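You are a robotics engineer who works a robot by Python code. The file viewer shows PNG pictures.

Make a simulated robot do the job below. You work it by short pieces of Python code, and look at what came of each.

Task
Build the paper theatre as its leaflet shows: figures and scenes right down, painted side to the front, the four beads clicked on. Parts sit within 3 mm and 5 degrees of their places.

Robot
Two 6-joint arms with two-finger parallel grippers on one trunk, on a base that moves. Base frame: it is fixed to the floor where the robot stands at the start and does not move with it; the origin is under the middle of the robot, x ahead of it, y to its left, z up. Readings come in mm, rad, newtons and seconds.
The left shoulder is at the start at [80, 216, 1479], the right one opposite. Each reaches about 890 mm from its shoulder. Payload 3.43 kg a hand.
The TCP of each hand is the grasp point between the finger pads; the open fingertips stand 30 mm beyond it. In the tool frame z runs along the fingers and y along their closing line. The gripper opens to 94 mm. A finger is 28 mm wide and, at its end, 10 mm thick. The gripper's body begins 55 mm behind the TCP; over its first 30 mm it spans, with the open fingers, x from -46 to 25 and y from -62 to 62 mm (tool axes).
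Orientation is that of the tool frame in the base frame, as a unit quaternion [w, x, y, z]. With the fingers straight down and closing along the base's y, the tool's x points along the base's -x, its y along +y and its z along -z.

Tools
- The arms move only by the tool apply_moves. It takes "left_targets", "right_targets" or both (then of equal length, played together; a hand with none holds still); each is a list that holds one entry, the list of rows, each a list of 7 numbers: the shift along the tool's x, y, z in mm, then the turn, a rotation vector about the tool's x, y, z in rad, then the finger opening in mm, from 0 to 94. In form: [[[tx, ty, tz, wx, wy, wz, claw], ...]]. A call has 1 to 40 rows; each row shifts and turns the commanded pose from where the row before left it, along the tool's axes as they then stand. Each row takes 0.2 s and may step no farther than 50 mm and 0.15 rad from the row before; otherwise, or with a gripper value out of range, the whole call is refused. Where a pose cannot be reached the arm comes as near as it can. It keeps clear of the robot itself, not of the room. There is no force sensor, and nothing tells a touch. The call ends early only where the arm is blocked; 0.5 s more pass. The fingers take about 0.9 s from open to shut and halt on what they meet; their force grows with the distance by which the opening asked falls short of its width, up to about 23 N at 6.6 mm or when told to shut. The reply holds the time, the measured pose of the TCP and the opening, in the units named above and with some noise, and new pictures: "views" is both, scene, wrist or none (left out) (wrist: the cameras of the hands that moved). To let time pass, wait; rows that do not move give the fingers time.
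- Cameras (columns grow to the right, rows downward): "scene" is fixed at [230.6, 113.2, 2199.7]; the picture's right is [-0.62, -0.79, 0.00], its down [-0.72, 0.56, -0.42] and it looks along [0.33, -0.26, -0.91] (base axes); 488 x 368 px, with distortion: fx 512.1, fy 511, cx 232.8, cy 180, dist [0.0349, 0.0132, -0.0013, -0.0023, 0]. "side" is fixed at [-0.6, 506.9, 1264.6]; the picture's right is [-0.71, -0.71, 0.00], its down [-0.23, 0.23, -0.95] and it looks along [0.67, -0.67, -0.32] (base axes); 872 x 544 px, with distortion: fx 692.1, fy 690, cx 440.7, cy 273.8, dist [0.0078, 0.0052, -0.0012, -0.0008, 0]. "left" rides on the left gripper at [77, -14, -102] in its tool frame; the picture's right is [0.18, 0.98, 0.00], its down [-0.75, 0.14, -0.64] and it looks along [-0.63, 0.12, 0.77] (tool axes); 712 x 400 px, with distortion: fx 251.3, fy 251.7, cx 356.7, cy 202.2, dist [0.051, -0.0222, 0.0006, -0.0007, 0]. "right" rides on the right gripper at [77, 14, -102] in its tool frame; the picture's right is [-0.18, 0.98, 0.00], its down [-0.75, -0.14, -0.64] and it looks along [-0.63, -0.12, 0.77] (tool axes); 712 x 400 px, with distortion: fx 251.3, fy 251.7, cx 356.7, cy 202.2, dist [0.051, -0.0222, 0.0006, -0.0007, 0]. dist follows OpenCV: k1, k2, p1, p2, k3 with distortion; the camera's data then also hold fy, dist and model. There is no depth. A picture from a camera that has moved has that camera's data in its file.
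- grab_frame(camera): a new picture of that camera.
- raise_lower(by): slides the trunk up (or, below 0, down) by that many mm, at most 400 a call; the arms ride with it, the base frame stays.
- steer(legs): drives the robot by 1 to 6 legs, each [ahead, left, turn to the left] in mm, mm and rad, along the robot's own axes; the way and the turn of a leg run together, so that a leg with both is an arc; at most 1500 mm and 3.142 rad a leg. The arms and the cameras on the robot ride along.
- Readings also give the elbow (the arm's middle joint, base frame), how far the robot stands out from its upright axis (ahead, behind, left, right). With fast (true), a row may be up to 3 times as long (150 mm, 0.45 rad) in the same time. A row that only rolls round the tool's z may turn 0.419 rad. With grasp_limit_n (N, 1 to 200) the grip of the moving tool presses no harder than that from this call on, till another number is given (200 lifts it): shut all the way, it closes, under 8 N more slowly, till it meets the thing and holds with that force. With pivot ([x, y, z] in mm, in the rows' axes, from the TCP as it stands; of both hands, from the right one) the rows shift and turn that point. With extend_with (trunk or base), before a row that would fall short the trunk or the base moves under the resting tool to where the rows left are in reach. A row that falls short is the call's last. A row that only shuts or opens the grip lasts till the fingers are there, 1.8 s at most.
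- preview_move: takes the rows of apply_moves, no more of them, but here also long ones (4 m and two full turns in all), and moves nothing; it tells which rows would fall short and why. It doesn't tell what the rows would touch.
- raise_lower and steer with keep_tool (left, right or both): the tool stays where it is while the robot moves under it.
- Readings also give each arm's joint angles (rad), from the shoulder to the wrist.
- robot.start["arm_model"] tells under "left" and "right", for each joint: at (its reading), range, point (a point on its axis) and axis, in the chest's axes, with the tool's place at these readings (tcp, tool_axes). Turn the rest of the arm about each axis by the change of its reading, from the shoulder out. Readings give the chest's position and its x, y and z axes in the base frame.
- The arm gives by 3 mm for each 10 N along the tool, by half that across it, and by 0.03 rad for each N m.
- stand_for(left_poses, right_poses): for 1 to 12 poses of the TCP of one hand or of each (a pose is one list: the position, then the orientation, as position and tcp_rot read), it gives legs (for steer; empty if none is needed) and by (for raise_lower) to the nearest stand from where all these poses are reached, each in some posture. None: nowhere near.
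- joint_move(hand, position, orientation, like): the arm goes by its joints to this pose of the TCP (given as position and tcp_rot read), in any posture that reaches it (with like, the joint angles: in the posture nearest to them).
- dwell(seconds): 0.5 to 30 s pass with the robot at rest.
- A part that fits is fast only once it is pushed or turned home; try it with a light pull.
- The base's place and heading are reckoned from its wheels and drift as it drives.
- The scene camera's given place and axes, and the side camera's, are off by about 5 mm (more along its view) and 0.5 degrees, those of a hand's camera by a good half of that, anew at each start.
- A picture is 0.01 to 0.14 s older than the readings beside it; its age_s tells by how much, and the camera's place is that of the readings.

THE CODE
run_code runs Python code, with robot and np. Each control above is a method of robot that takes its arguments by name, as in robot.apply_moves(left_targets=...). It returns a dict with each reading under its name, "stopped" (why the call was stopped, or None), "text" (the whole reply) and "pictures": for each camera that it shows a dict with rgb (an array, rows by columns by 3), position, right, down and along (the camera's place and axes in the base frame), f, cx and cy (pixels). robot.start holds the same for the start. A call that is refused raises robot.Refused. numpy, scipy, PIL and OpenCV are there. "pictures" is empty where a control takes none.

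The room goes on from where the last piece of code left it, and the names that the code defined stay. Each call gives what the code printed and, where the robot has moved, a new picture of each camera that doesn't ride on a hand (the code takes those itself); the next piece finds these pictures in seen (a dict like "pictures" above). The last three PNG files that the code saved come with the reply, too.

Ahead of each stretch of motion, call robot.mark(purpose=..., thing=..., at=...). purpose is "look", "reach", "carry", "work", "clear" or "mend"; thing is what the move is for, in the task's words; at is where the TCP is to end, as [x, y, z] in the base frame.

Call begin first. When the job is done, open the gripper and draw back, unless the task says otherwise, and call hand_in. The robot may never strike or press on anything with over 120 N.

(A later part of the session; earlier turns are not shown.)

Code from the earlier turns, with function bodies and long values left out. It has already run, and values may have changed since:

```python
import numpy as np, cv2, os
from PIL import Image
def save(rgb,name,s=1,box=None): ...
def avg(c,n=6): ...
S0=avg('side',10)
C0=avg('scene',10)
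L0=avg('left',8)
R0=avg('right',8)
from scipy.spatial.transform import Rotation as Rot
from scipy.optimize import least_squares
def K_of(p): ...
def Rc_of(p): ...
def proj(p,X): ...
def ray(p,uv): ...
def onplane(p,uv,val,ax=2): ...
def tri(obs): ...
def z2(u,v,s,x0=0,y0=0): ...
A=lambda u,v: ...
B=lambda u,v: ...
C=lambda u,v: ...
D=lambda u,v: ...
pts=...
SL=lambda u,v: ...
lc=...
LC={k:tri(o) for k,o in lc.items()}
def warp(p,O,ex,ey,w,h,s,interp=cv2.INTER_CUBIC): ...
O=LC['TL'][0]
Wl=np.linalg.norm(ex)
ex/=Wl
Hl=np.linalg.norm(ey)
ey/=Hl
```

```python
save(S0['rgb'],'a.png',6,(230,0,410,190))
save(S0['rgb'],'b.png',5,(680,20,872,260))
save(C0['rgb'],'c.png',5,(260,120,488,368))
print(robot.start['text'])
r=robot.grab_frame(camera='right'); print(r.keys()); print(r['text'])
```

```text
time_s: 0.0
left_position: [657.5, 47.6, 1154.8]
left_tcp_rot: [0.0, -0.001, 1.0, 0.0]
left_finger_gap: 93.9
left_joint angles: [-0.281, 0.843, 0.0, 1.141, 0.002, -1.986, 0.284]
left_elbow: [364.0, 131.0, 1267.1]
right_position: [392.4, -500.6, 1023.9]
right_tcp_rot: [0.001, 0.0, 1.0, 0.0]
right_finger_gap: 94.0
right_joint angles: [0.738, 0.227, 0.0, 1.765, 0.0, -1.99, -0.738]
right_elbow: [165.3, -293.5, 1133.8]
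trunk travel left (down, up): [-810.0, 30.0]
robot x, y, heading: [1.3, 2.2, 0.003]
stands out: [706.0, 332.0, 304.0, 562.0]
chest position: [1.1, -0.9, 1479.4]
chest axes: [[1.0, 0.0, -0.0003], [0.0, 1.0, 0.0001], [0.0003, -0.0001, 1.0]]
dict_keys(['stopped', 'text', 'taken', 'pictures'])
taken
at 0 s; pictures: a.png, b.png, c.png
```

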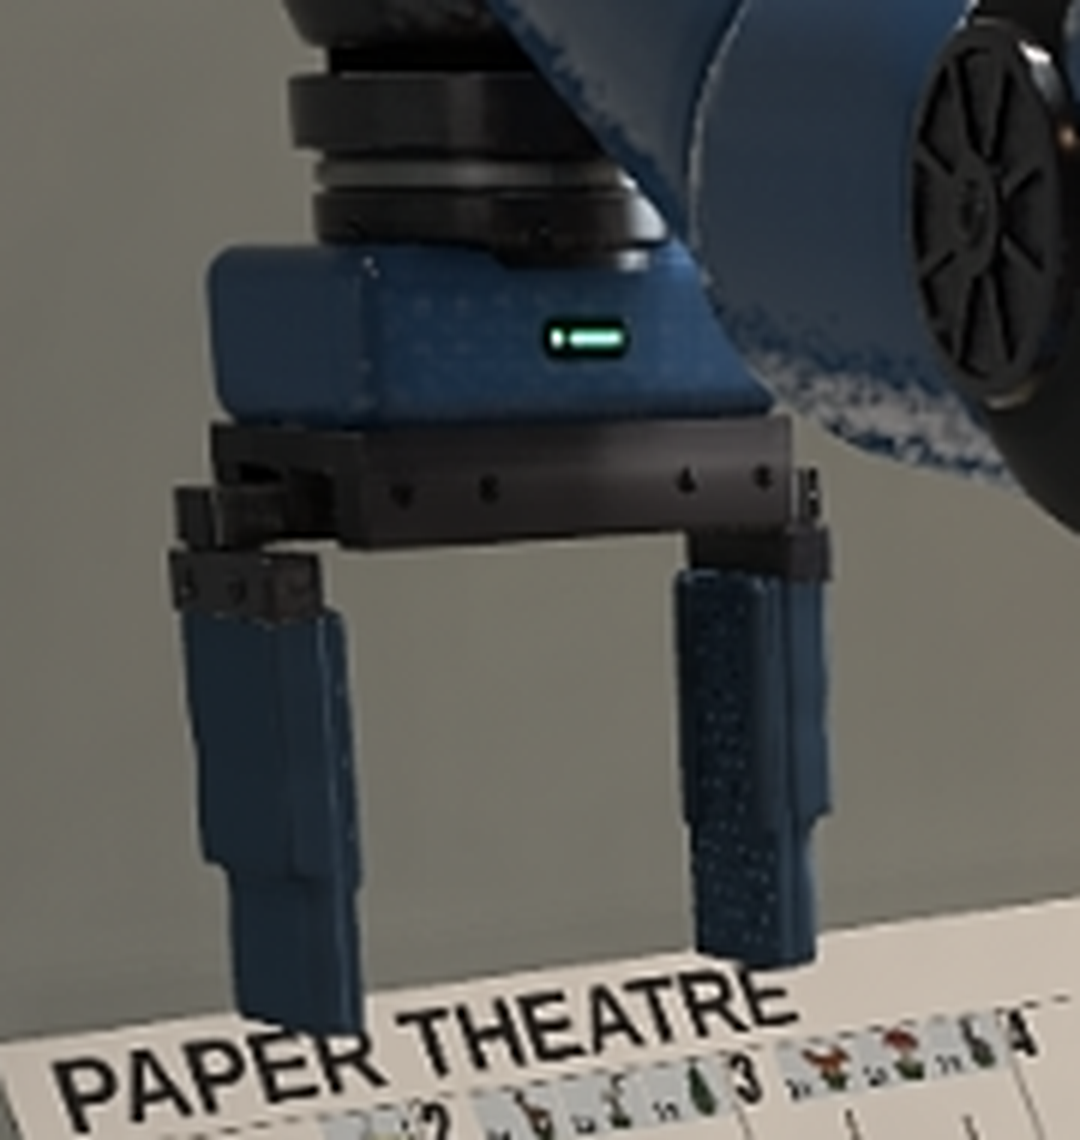

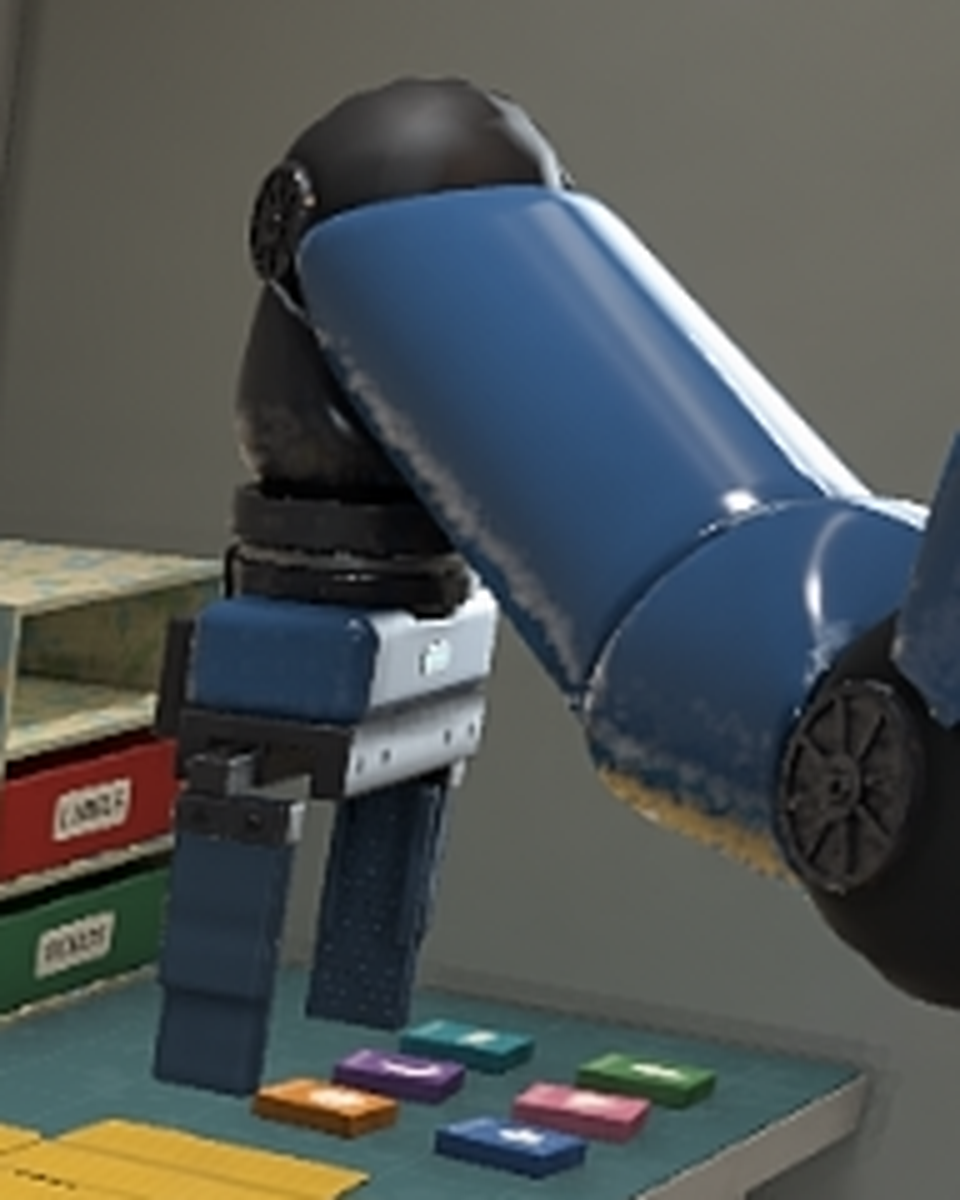

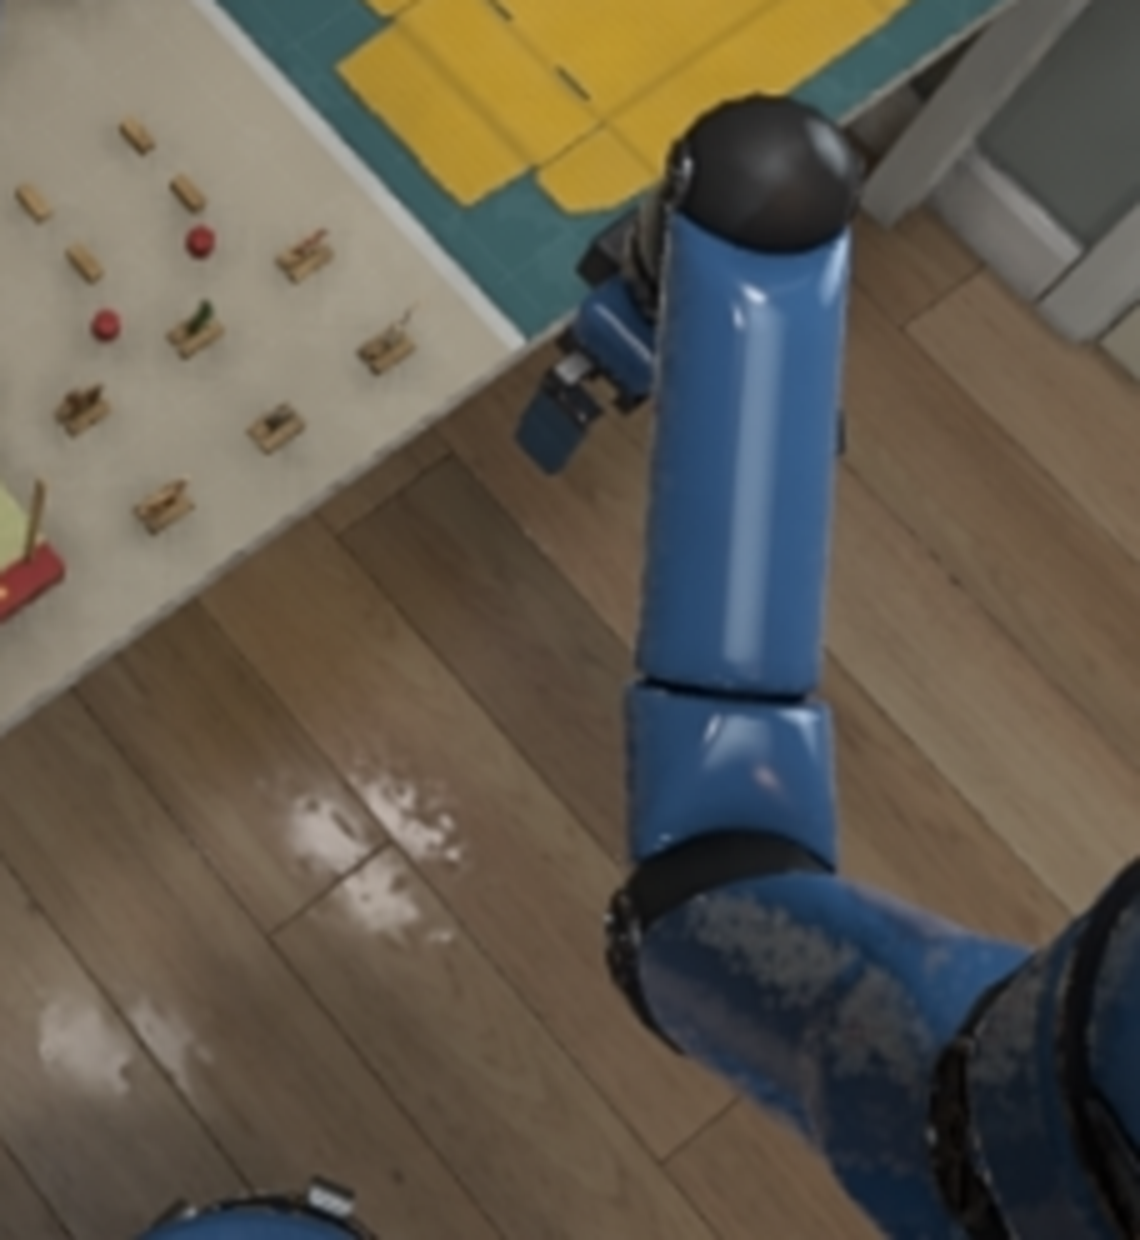

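```python
from PIL import ImageDraw
def nominal_mount(h):
    s=1 if h=='right' else -1
    c=np.array([77,14*s,-102.])
    return c
def q2R(q): return Rot.from_quat([q[1],q[2],q[3],q[0]]).as_matrix()
def R2q(R):
    q=Rot.from_matrix(R).as_quat(); return [q[3],q[0],q[1],q[2]]
np.set_printoptions(precision=4,suppress=True)
for h,p in (('left',robot.start['pictures'].get('left')),('right',robot.start['pictures'].get('right'))): print(h,p is None)
for h in ('left','right'):
    Rt=q2R(robot.start[h+'_tcp_rot']); t=np.array(robot.start[h+'_position'])
    for i in range(3):
        p=robot.grab_frame(camera=h)['pictures'][h]
        print(h,p['position'],Rt.T@(p['position']-t),(Rc_of(p)@Rt).ravel())
print(robot.preview_move(right_targets=[[[-100,0,50,0,0,-1.57,30]]])['text'])
def Rdown(psi=0,pitch=0,roll=0):
    # psi: turn about base z; pitch: fingers lean to +x ; roll: fingers lean to +y
    return Rot.from_rotvec([roll,0,0]).as_matrix()@Rot.from_rotvec([0,-pitch,0]).as_matrix()@Rot.from_rotvec([0,0,psi]).as_matrix()@np.diag([-1.,1,-1])
def pose(p,R): return list(map(float,p))+list(map(float,R2q(R)))
print(robot.stand_for(right_poses=[pose([597,-424,865],Rdown(np.pi/2)),pose([520,-508,865],Rdown(np.pi/2)),pose([655,-159,960],Rdown(np.pi/2)),pose([893,-443,920],Rdown(0)),pose([891,-528,920],Rdown(0))])['text'])
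```

```text
left False
right False
left [ 581.    33.8 1255.6] [  76.5274  -13.647  -100.8   ] [ 0.1855  0.9826 -0.0001 -0.7542  0.1423 -0.641  -0.6299  0.119   0.7675]
left [ 581.    33.8 1255.6] [  76.5274  -13.647  -100.8   ] [ 0.1855  0.9826 -0.0001 -0.7542  0.1423 -0.641  -0.6299  0.119   0.7675]
left [ 581.    33.8 1255.6] [  76.5274  -13.647  -100.8   ] [ 0.1855  0.9826 -0.0001 -0.7542  0.1423 -0.641  -0.6299  0.119   0.7675]
right [ 315.1 -485.  1125. ] [  77.0976   15.6    -101.2544] [-0.1837  0.983   0.0005 -0.7549 -0.1408 -0.6405 -0.6296 -0.118   0.7679]
right [ 315.1 -485.  1125. ] [  77.0976   15.6    -101.2544] [-0.1837  0.983   0.0005 -0.7549 -0.1408 -0.6405 -0.6296 -0.118   0.7679]
right [ 315.1 -485.  1125. ] [  77.0976   15.6    -101.2544] [-0.1837  0.983   0.0005 -0.7549 -0.1408 -0.6405 -0.6296 -0.118   0.7679]
every row is in reach
legs: [[300.0, -450.0, 0.0], [0.0, 0.0, 0.524]]
by: 0.0
at 0 s; pictures: scene, side
```

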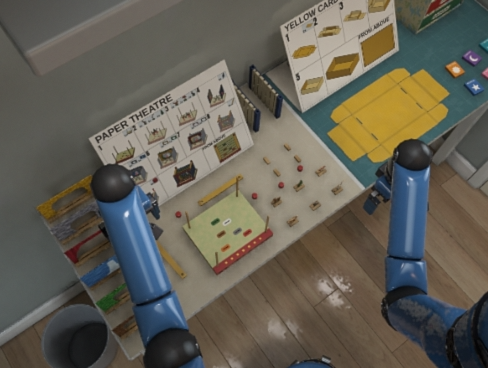

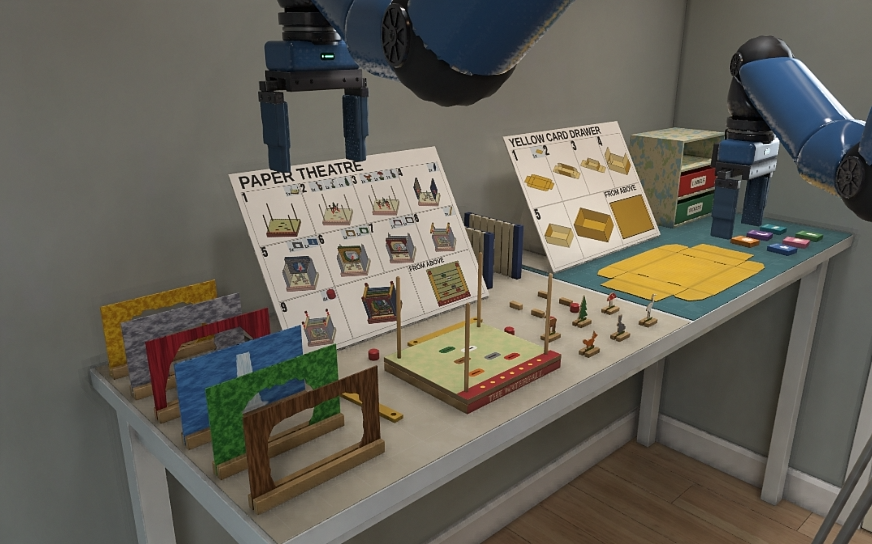

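```python
np.set_printoptions(precision=4,suppress=True)
for i in range(5):
    r=robot.dwell(seconds=0.5)
    p=robot.grab_frame(camera='right')['pictures']['right']; pl=robot.grab_frame(camera='left')['pictures']['left']
    print(r['right_position'],r['right_tcp_rot'],p['position'],p['along'],p['right'],'|',r['left_position'],pl['position'],r['robot x, y, heading'],r['chest position'])
print(r['right_joint angles'],r['left_joint angles'])
```

```text
[392.4, -500.6, 1023.9] [0.001, 0.0, 1.0, 0.0] [ 315.1 -485.  1125. ] [ 0.6309 -0.1179 -0.7668] [ 0.1836  0.983  -0.0001] | [657.5, 47.7, 1154.8] [ 581.    33.9 1255.5] [1.3, 2.2, 0.003] [1.1, -0.9, 1479.4]
[392.4, -500.6, 1023.9] [0.001, 0.0, 1.0, 0.0] [ 315.1 -485.  1125. ] [ 0.631  -0.118  -0.7668] [ 0.1837  0.983  -0.0001] | [657.5, 47.6, 1154.8] [ 581.    33.8 1255.5] [1.3, 2.2, 0.003] [1.1, -0.9, 1479.4]
[392.4, -500.6, 1023.9] [0.001, 0.0, 1.0, 0.0] [ 315.1 -485.  1125. ] [ 0.631  -0.118  -0.7668] [ 0.1837  0.983  -0.0001] | [657.5, 47.6, 1154.8] [ 581.    33.8 1255.6] [1.3, 2.2, 0.003] [1.1, -0.9, 1479.4]
[392.4, -500.6, 1023.9] [0.001, 0.0, 1.0, 0.0] [ 315.1 -485.  1125. ] [ 0.631  -0.118  -0.7668] [ 0.1837  0.983  -0.0001] | [657.5, 47.6, 1154.8] [ 581.    33.8 1255.6] [1.3, 2.2, 0.003] [1.1, -0.9, 1479.4]
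[392.4, -500.6, 1023.9] [0.001, 0.0, 1.0, 0.0] [ 315.1 -485.  1125. ] [ 0.6311 -0.118  -0.7667] [0.1837 0.983  0.    ] | [657.5, 47.6, 1154.8] [ 581.    33.8 1255.6] [1.3, 2.2, 0.003] [1.1, -0.9, 1479.4]
[0.738, 0.227, 0.0, 1.765, 0.0, -1.99, -0.738] [-0.281, 0.843, 0.0, 1.141, 0.002, -1.986, 0.284]
at 3 s; pictures: scene, side
```

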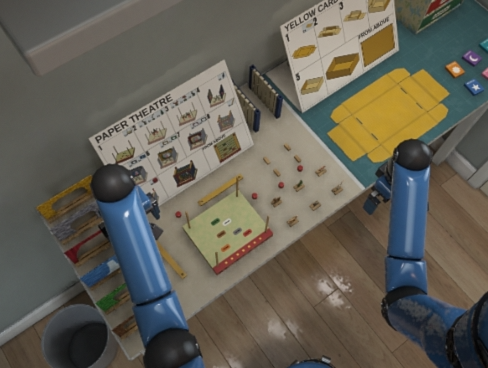

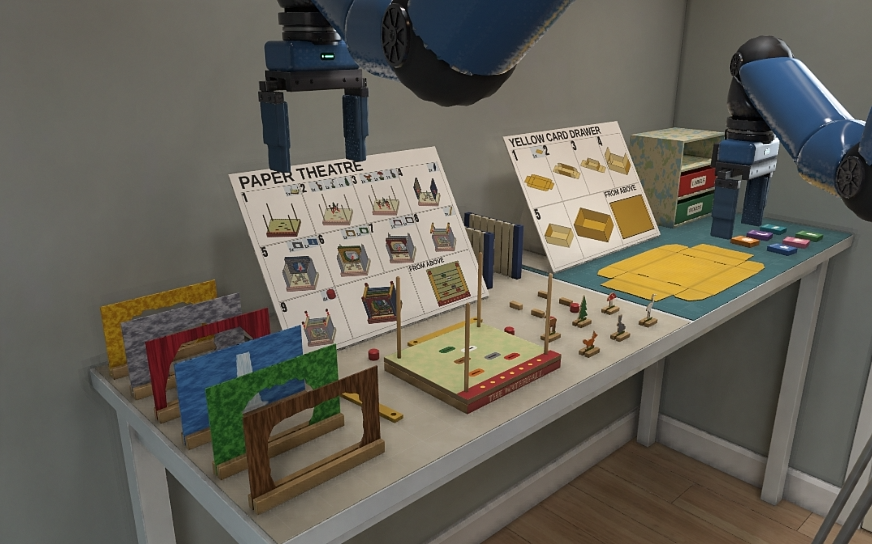

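```python
from scipy.spatial.transform import Slerp
np.set_printoptions(precision=2,suppress=True,linewidth=160)
ST={'r':r}
def meas(h,r=None):
    r=r or ST['r']; return np.array(r[h+'_position'],float),q2R(r[h+'_tcp_rot'])
cmd={h:[*meas(h),94.] for h in ('left','right')}
def ang(Ra,Rb): return Rot.from_matrix(Ra.T@Rb).magnitude()
def plan(h,wps,v=40,w=0.13,blend=25,n=None,ease=True,grip=None,gspan=(0,1)):
    """wps: list of (p,R or None). Returns rows and the end pose."""
    p0,R0_,g0=cmd[h]
    Ps=[np.array(p0)];Rs=[R0_]
    for p,R in wps: Ps.append(np.array(p,float)); Rs.append(Rs[-1] if R is None else R)
    cost=[max(np.linalg.norm(Ps[i+1]-Ps[i])/v,ang(Rs[i],Rs[i+1])/w,1e-3) for i in range(len(Ps)-1)]
    T=np.concatenate([[0],np.cumsum(cost)]); sl=Slerp(T,Rot.from_matrix(np.array(Rs))); Pa=np.array(Ps)
    lin=lambda t:np.array([np.interp(t,T,Pa[:,k]) for k in range(3)])
    def pos(t):
        for i in range(1,len(T)-1):
            la=np.linalg.norm(Ps[i]-Ps[i-1])+1e-6; lb=np.linalg.norm(Ps[i+1]-Ps[i])+1e-6
            ta=cost[i-1]*min(.5,blend/la); tb=cost[i]*min(.5,blend/lb)
            if blend>0 and T[i]-ta<t<T[i]+tb:
                s=(t-T[i]+ta)/(ta+tb); return (1-s)**2*lin(T[i]-ta)+2*s*(1-s)*Ps[i]+s*s*lin(T[i]+tb)
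        return lin(t)
    N=n or max(1,int(np.ceil(T[-1]+(1.4 if ease else 0))))
    wt=np.ones(N)
    if ease and N>=5: wt[0]=.55; wt[-1]=.35; wt[-2]=.75
    elif ease and N>=2: wt[0]=.8; wt[-1]=.55
    ts=np.cumsum(wt)/wt.sum()*T[-1]
    rows=[];p,R=Ps[0],Rs[0]; g1=g0 if grip is None else grip
    for i,t in enumerate(ts):
        t=min(t,T[-1]); pn=pos(t); Rn=sl(t).as_matrix()
        f=np.clip(((i+1)/N-gspan[0])/max(gspan[1]-gspan[0],1e-6),0,1)
        g=g0+(g1-g0)*f
        if abs(g1-g0)/max(N*(gspan[1]-gspan[0]),1)<4: g=g1 if f>0 else g0
        rows.append([*map(float,R.T@(pn-p)),*map(float,Rot.from_matrix(R.T@Rn).as_rotvec()),float(g)])
        p,R=pn,Rn
    return rows,[p,R,g1]
def report(h):
    p,R=meas(h); r=ST['r']
    print(h,'t',r['time_s'],'at',p,'off cmd',p-cmd[h][0],'rot off(mrad)',1000*Rot.from_matrix(R@cmd[h][1].T).as_rotvec(),'gap',r[h+'_finger_gap'],'q',np.array(r[h+'_joint angles']),'chest',r['chest position'],'stopped',r['stopped'])
def run(plans,check=True,**kw):
    args={h+'_targets':[pl[0]] for h,pl in plans.items()}
    if check:
        t=robot.preview_move(**args)['text']
        if 'every row is in reach' not in t:
            print('PREVIEW:',t); raise RuntimeError('not in reach')
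    r=robot.apply_moves(**args,**kw); ST['r']=r
    for h,pl in plans.items(): cmd[h]=pl[1]; report(h)
    if r['stopped']: print(r['text'])
    return r
def go(h,wps,check=True,kw={},**k): return run({h:plan(h,wps,**k)},check,**kw)
SH=[]
def shot(h,name,n=4):
    p=avg(h,n); p['tcp']=meas(h); p['hand']=h; p['name']=name; p['gap']=ST['r'][h+'_finger_gap']; p['odo']=ST['r']['robot x, y, heading']; p['q']=ST['r'][h+'_joint angles']; SH.append(p)
    t,R=p['tcp']; print('shot',len(SH)-1,name,'cam in tool',R.T@(p['position']-t))
    return p
shot('right','start',8); shot('left','start',8)
PSI=np.radians(-2.2)
pl=plan('left',[([605,165,1068],Rdown(-0.7)),([533,325,1025],Rdown(-np.pi/2+PSI))],n=14)
pr=plan('right',[([395,-255,985],Rdown(np.pi/2+PSI))],n=14)
robot.mark(purpose='reach',thing='tree figure',at=[395,-255,985])
run({'left':pl,'right':pr})
print(ST['r']['stands out'])
a=shot('right','pre-drive'); b=shot('left','pre-drive')
save(a['rgb'],'a.png',2); save(b['rgb'],'b.png',2)
```

```text
shot 0 start cam in tool [  77.1    15.6  -101.25]
shot 1 start cam in tool [  76.53  -13.65 -100.8 ]
left t 5.8 at [ 535.   323.7 1025. ] off cmd [ 2.  -1.3  0. ] rot off(mrad) [-5.66  0.11  4.45] gap 93.9 q [ 0.24  0.35  0.    1.59  0.01 -1.94 -1.84] chest [1.0, -0.9, 1479.4] stopped None
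right t 5.8 at [ 395.5 -254.5  985.8] off cmd [0.5 0.5 0.8] rot off(mrad) [-1.44 -1.39 -1.2 ] gap 94.0 q [ 0.12 -0.08  0.    2.01  0.   -1.93 -1.65] chest [1.0, -0.9, 1479.4] stopped None
[597.0, 332.0, 430.0, 358.0]
shot 2 pre-drive cam in tool [ 76.43  15.75 -99.62]
shot 3 pre-drive cam in tool [  79.21  -13.61 -101.65]
at 6 s; pictures: scene, side, a.png, b.png
```

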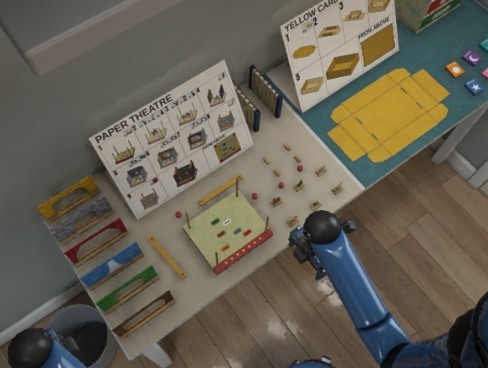

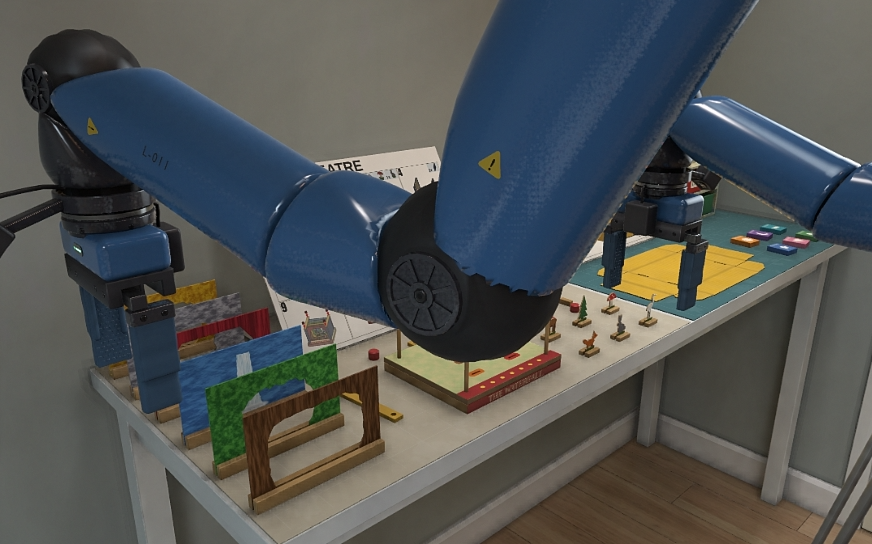

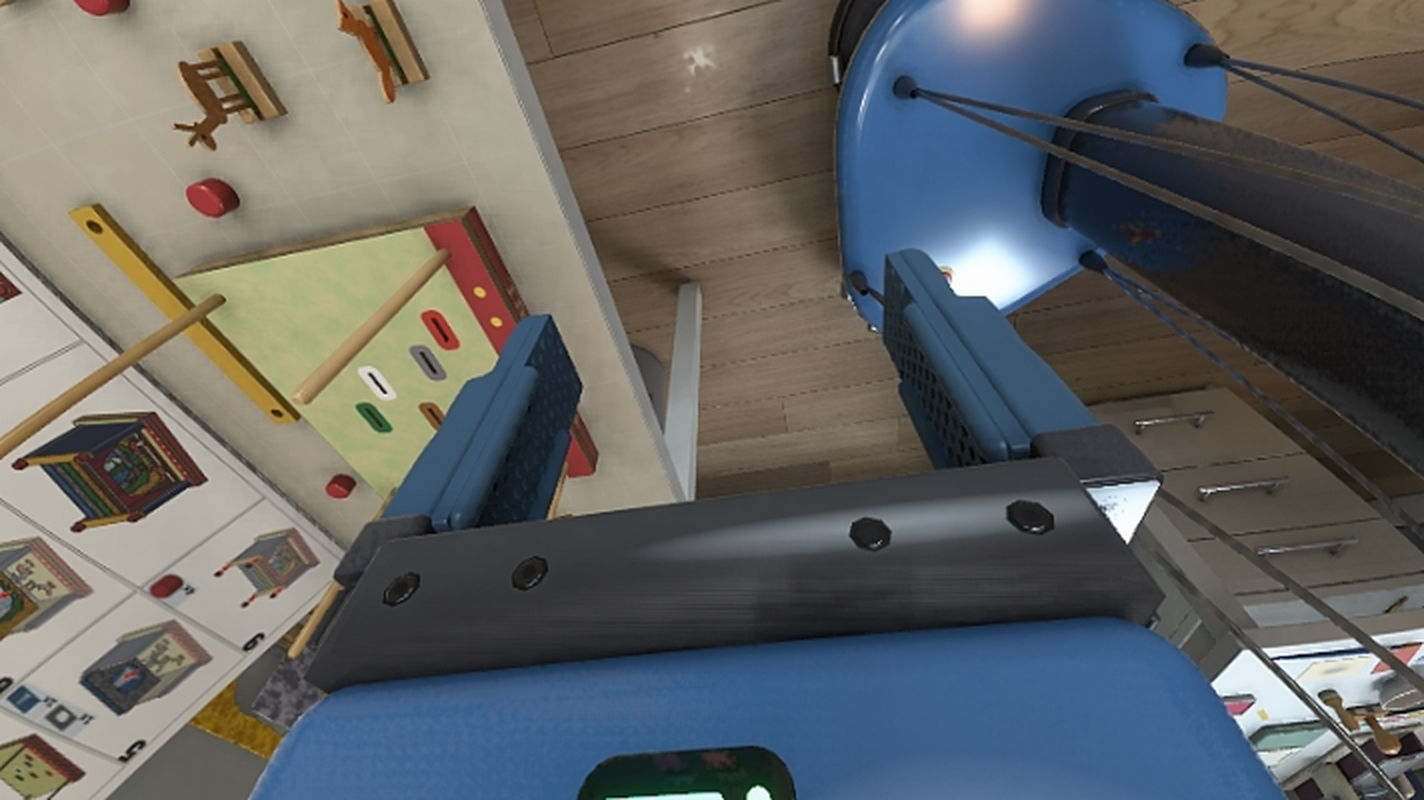

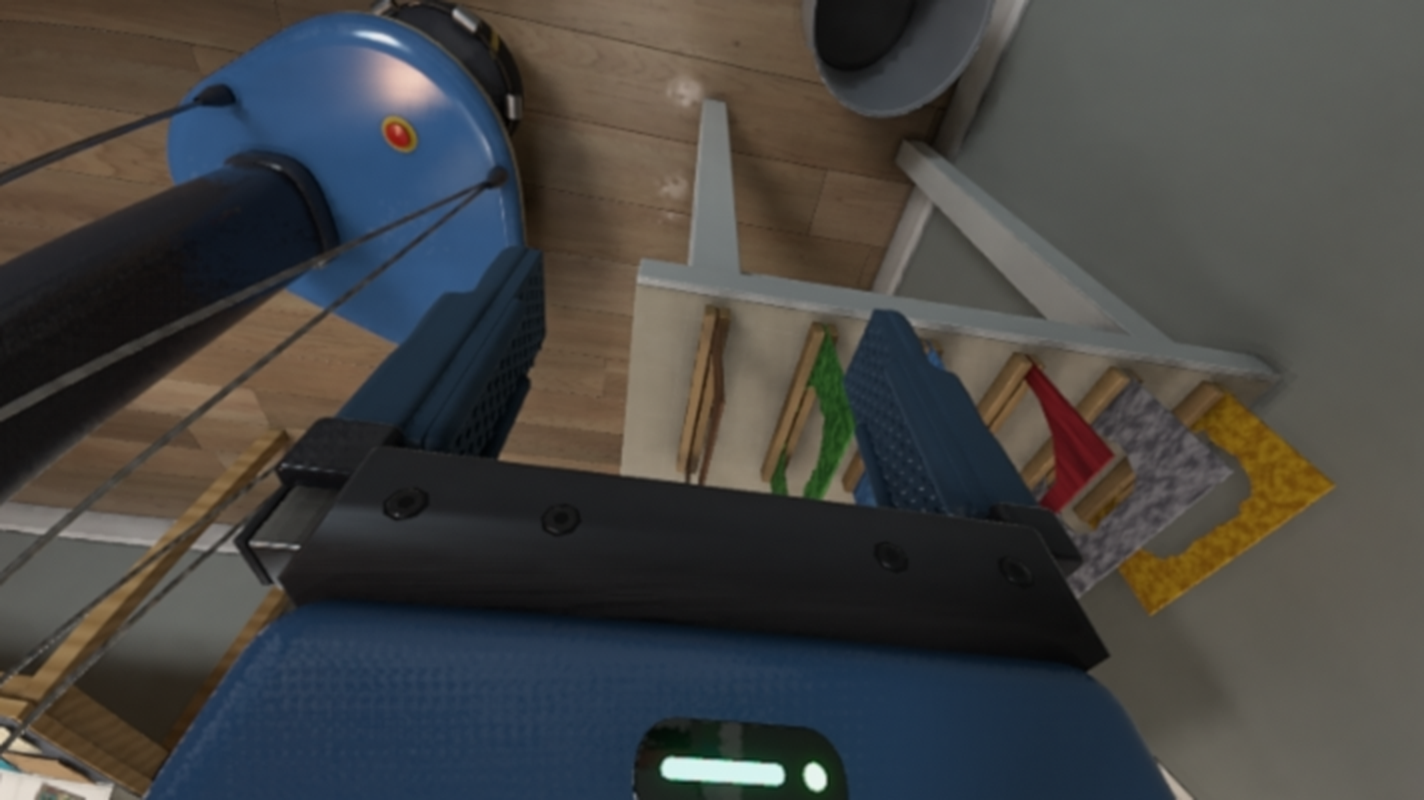

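```python
C1=avg('scene',10); S1=avg('side',6)
robot.mark(purpose='reach',thing='tree figure',at=[625,-505,985])
r0=ST['r']
r=robot.steer(legs=[[230,-250,0]]); ST['r']=r
print(r['text'])
def rebase(r0,r):
    a=np.array(r0['robot x, y, heading']); b=np.array(r['robot x, y, heading'])
    for h in cmd:
        p0,Ra=meas(h,r0); p1,Rb=meas(h,r)
        dR=Rot.from_rotvec([0,0,b[2]-a[2]]).as_matrix()
        dz=r['chest position'][2]-r0['chest position'][2]
        cmd[h][0]=dR@(cmd[h][0]-[a[0],a[1],0])+[b[0],b[1],dz]; cmd[h][1]=dR@cmd[h][1]
        report(h)
rebase(r0,r)
a=shot('right','after drive'); b=shot('left','after drive')
save(a['rgb'],'a.png',2); save(b['rgb'],'b.png',2)
```

```text
time_s: 8.9
left_position: [762.1, 76.2, 1025.3]
left_tcp_rot: [0.0, 0.717, 0.697, -0.002]
left_finger_gap: 93.9
left_joint angles: [0.237, 0.347, 0.0, 1.592, 0.005, -1.941, -1.84]
left_elbow: [460.6, 6.4, 1149.7]
right_position: [625.5, -501.4, 983.4]
right_tcp_rot: [0.001, -0.694, 0.72, 0.001]
right_finger_gap: 94.0
right_joint angles: [0.12, -0.082, 0.0, 2.007, 0.002, -1.925, -1.651]
right_elbow: [315.2, -464.3, 1112.7]
trunk travel left (down, up): [-810.0, 30.0]
robot x, y, heading: [226.4, -248.8, 0.004]
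stands out: [598.0, 351.0, 429.0, 359.0]
chest position: [229.2, -250.6, 1476.9]
chest axes: [[1.0, 0.0044, -0.0011], [-0.0044, 1.0, 0.0009], [0.0011, -0.0009, 1.0]]
left t 8.9 at [ 762.1   76.2 1025.3] off cmd [4.32 1.67 2.8 ] rot off(mrad) [-2.78  2.88  9.11] gap 93.9 q [ 0.24  0.35  0.    1.59  0.01 -1.94 -1.84] chest [229.2, -250.6, 1476.9] stopped None
right t 8.9 at [ 625.5 -501.4  983.4] off cmd [5.14 4.21 0.9 ] rot off(mrad) [ 2.83 -0.05  0.63] gap 94.0 q [ 0.12 -0.08  0.    2.01  0.   -1.93 -1.65] chest [229.2, -250.6, 1476.9] stopped None
shot 4 after drive cam in tool [  76.74   15.68 -102.92]
shot 5 after drive cam in tool [  80.08  -13.26 -101.09]
at 9 s; pictures: scene, side, a.png, b.png
```

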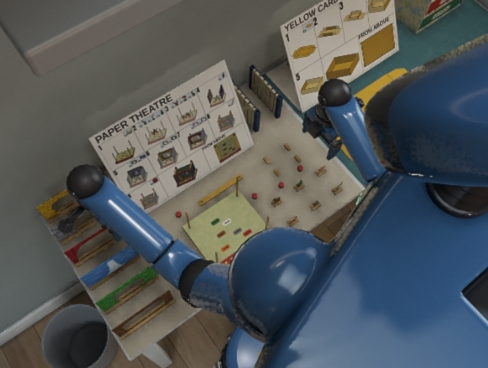

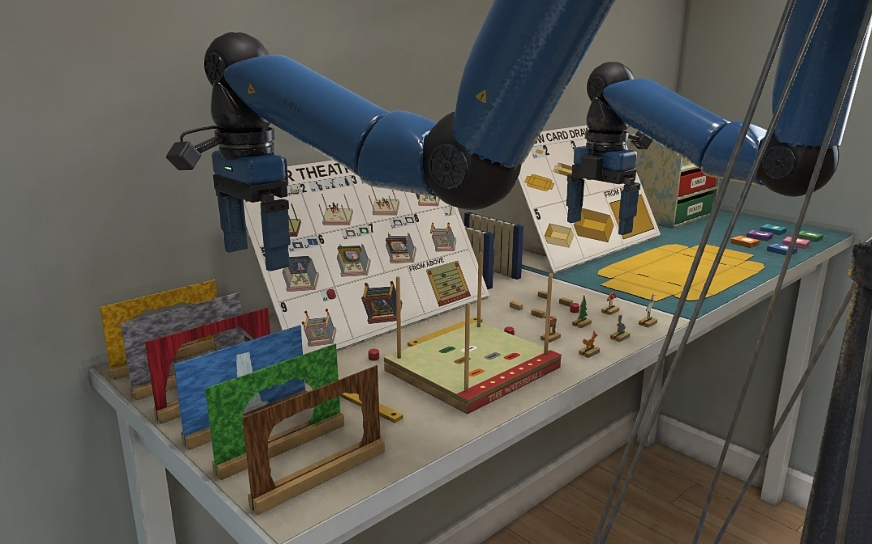

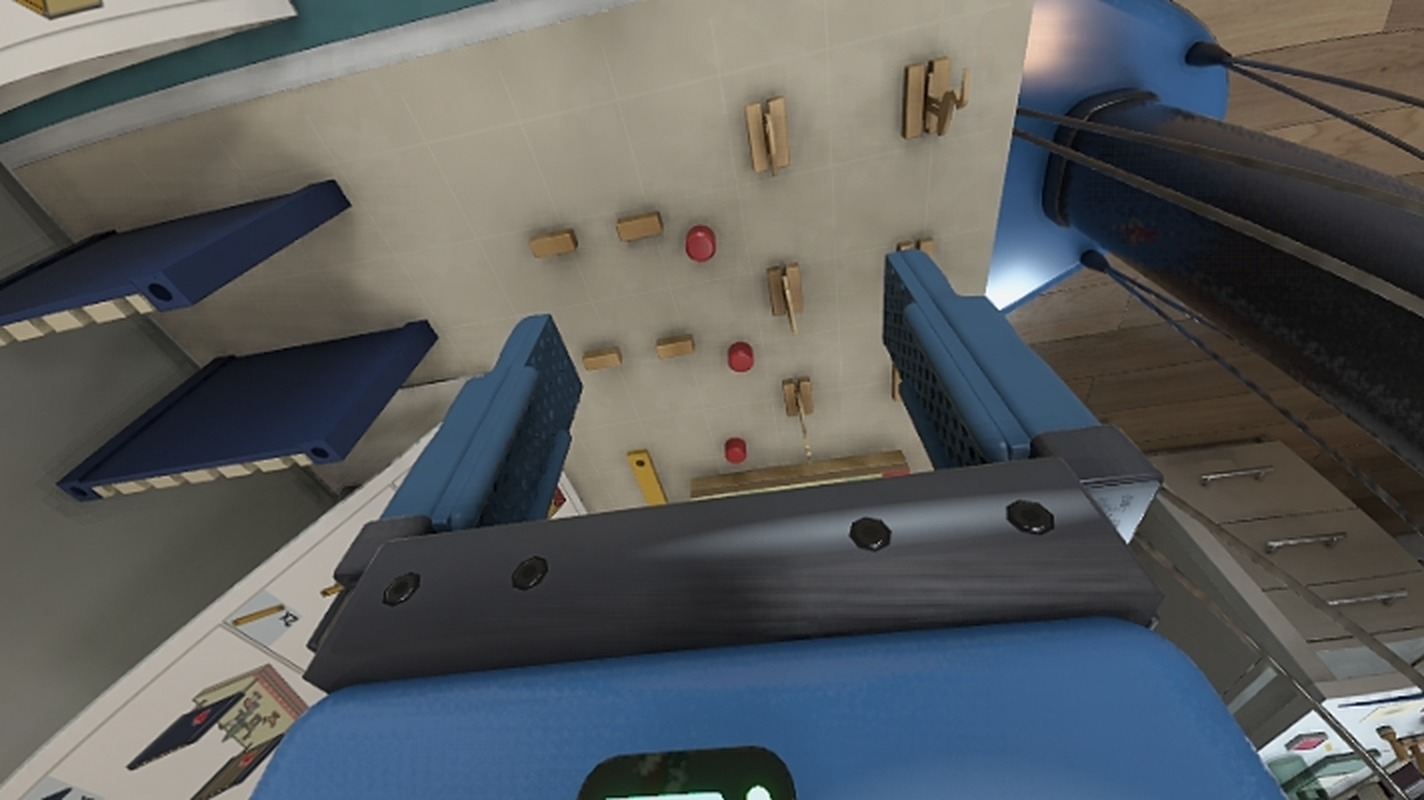

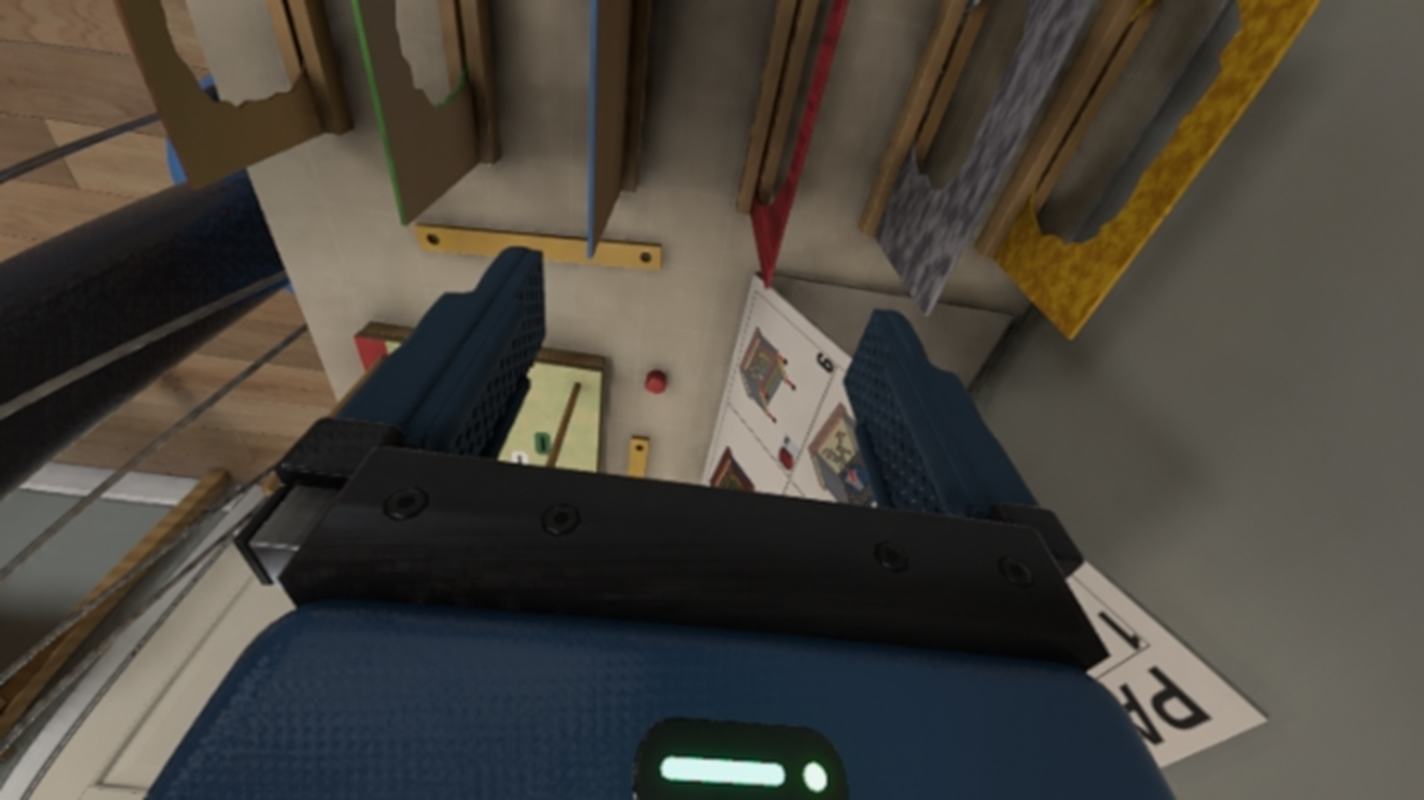

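```python
np.set_printoptions(precision=2,suppress=True,linewidth=160)
for i,j in((2,3),(4,5)):
    a,b=SH[i],SH[j]
    print('cams',Rc_of(a)@(b['position']-a['position']),1000*Rot.from_matrix(Rc_of(a)@Rc_of(b).T).as_rotvec())
    print('tcps',a['tcp'][1].T@(b['tcp'][0]-a['tcp'][0]),1000*Rot.from_matrix(a['tcp'][1].T@b['tcp'][1]).as_rotvec())
for s in SH:
    print(s['name'],s['hand'],s['position'],1000*Rot.from_matrix(Rc_of(s)@s['tcp'][1]).as_rotvec())
def crop(p,box,s,name,marks=None,lines=None,grid=True,gamma=1.0):
    rgb=p['rgb'] if isinstance(p,dict) else p
    x0,y0,x1,y1=box
    im=np.asarray(rgb)[y0:y1,x0:x1].astype(np.float32)
    im=np.clip(cv2.resize(im,None,fx=s,fy=s,interpolation=cv2.INTER_CUBIC),0,255)
    im=255*(im/255)**gamma
    im=Image.fromarray(im.astype(np.uint8)); d=ImageDraw.Draw(im)
    f=lambda uv:((uv[0]-x0+.5)*s-.5,(uv[1]-y0+.5)*s-.5)
    if grid:
        for u in range((x0+9)//10*10,x1,10):
            X=f((u,0))[0]; d.line([X,0,X,6],fill=(255,255,0)); d.text((X-8,7),str(u),fill=(255,255,0))
        for v in range((y0+9)//10*10,y1,10):
            Y=f((0,v))[1]; d.line([0,Y,6,Y],fill=(255,255,0)); d.text((8,Y-5),str(v),fill=(255,255,0))
    for L in (lines or []):
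        col=(0,255,255)
        if isinstance(L,tuple): L,col=L
        d.line([f(q) for q in L],fill=col,width=1)
    for m in (marks if marks is not None else []):
        X,Y=f(m); d.line([X-5,Y,X+5,Y],fill=(255,0,255)); d.line([X,Y-5,X,Y+5],fill=(255,0,255))
    if name: im.save(name)
    return im
def camfrom(h,c,rv,t=np.zeros(3),R=np.eye(3)):
    """camera dict for mount c, rotvec rv (tool->cam), tool pose t,R"""
    M=Rot.from_rotvec(rv).as_matrix()@R.T
    p={k:SH[0][k] for k in('f','fy','cx','cy','dist')}
    p.update(position=t+R@c,right=M[0],down=M[1],along=M[2]); return p
MT={}
for h in('right','left'):
    ss=[s for s in SH if s['hand']==h]
    MT[h]=[nominal_mount(h),np.mean([Rot.from_matrix(Rc_of(s)@s['tcp'][1]).as_rotvec() for s in ss],0)]
def finger_lines(gap,t=10):
    L=[]
    for s in(1,-1):
        a=s*gap/2;b=s*(gap/2+t)
        L.append(np.array([[14,a,0],[14,a,30],[14,b,30],[14,b,0]])); L.append(np.array([[14,a,30],[-14,a,30],[-14,a,0]])); L.append(np.array([[14,a,0],[14,a,-40]]))
    return L
cr=camfrom('right',*MT['right'])
L=[proj(cr,l) for l in finger_lines(94)]
crop(SH[4],(200,140,320,275),8,'a.png',lines=L,gamma=.7); crop(SH[2],(420,110,550,245),8,'b.png',lines=L,gamma=.7)
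```

```text
cams [ 20.13 599.31 450.1 ] [    0.85 -1782.75  2116.21]
tcps [-583.21 -116.56  -39.84] [   6.69    2.08 3135.93]
cams [ 20.35 598.67 451.03] [    0.41 -1780.81  2113.07]
tcps [-582.35 -115.27  -40.26] [   8.94    4.29 3133.1 ]
start right [ 315.1 -485.  1125. ] [  504.     607.6  -1676.22]
start left [ 581.    33.8 1255.6] [  579.49   480.16 -1324.19]
pre-drive right [ 376.6 -330.1 1085.5] [  508.08   610.91 -1676.49]
pre-drive left [ 524.1  403.9 1126.2] [  579.41   481.21 -1327.49]
after drive right [ 607.  -577.8 1086.1] [  506.18   607.58 -1676.1 ]
after drive left [ 751.4  156.9 1126.2] [  582.01   481.57 -1325.32]
at 9 s; pictures: a.png, b.png
```

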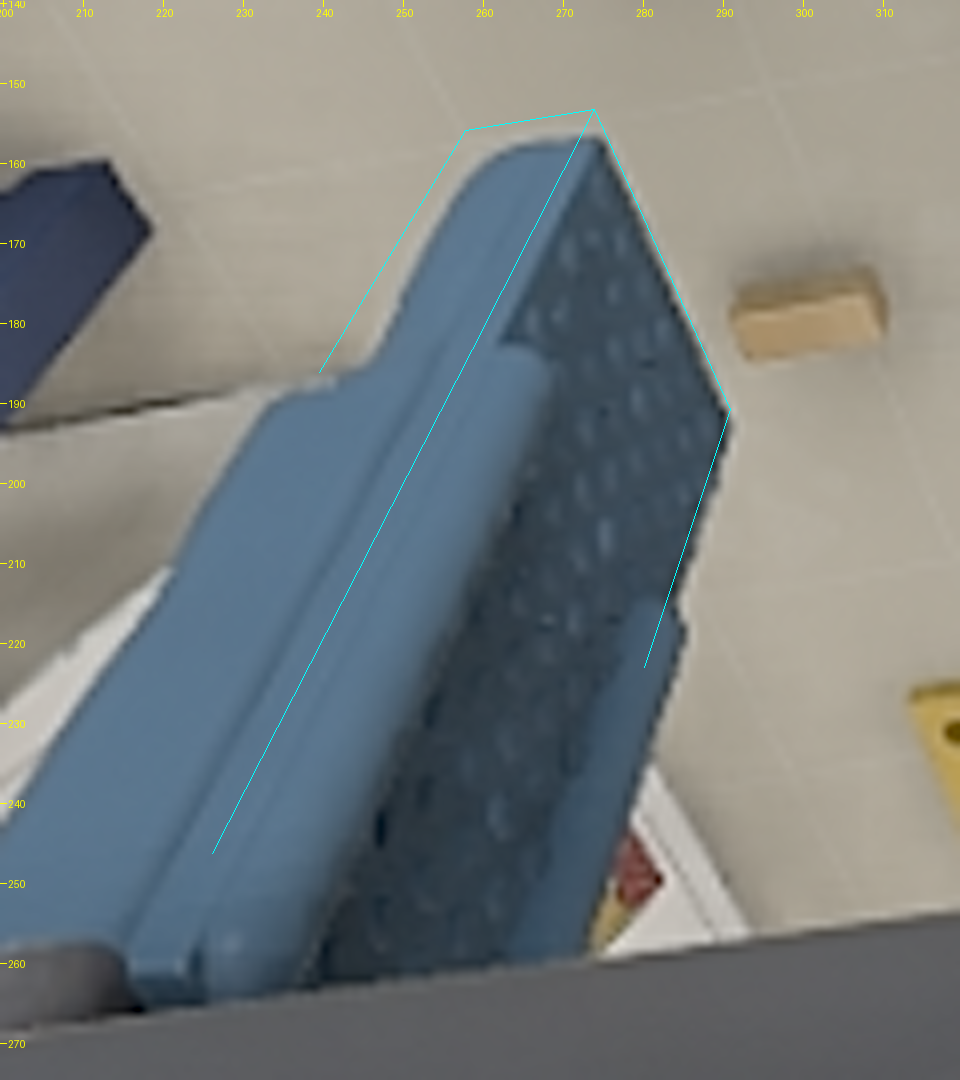

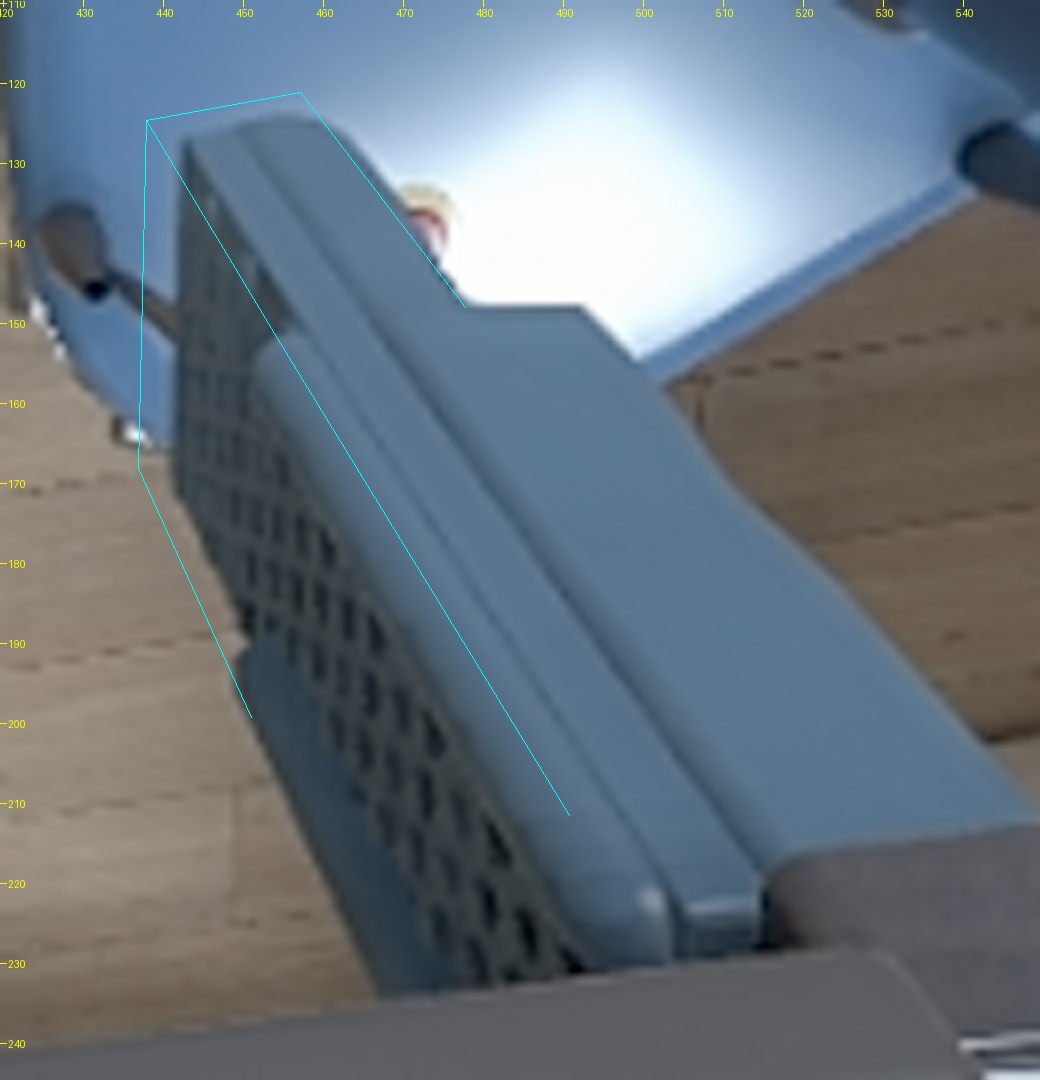

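```python
crop(SH[2],(70,0,230,90),8,'a.png',gamma=.8)
crop(SH[2],(130,90,270,230),8,'b.png',gamma=.9)
crop(SH[4],(330,20,500,250),5,'c.png',gamma=.9)
```

```text
at 9 s; pictures: a.png, b.png, c.png
```

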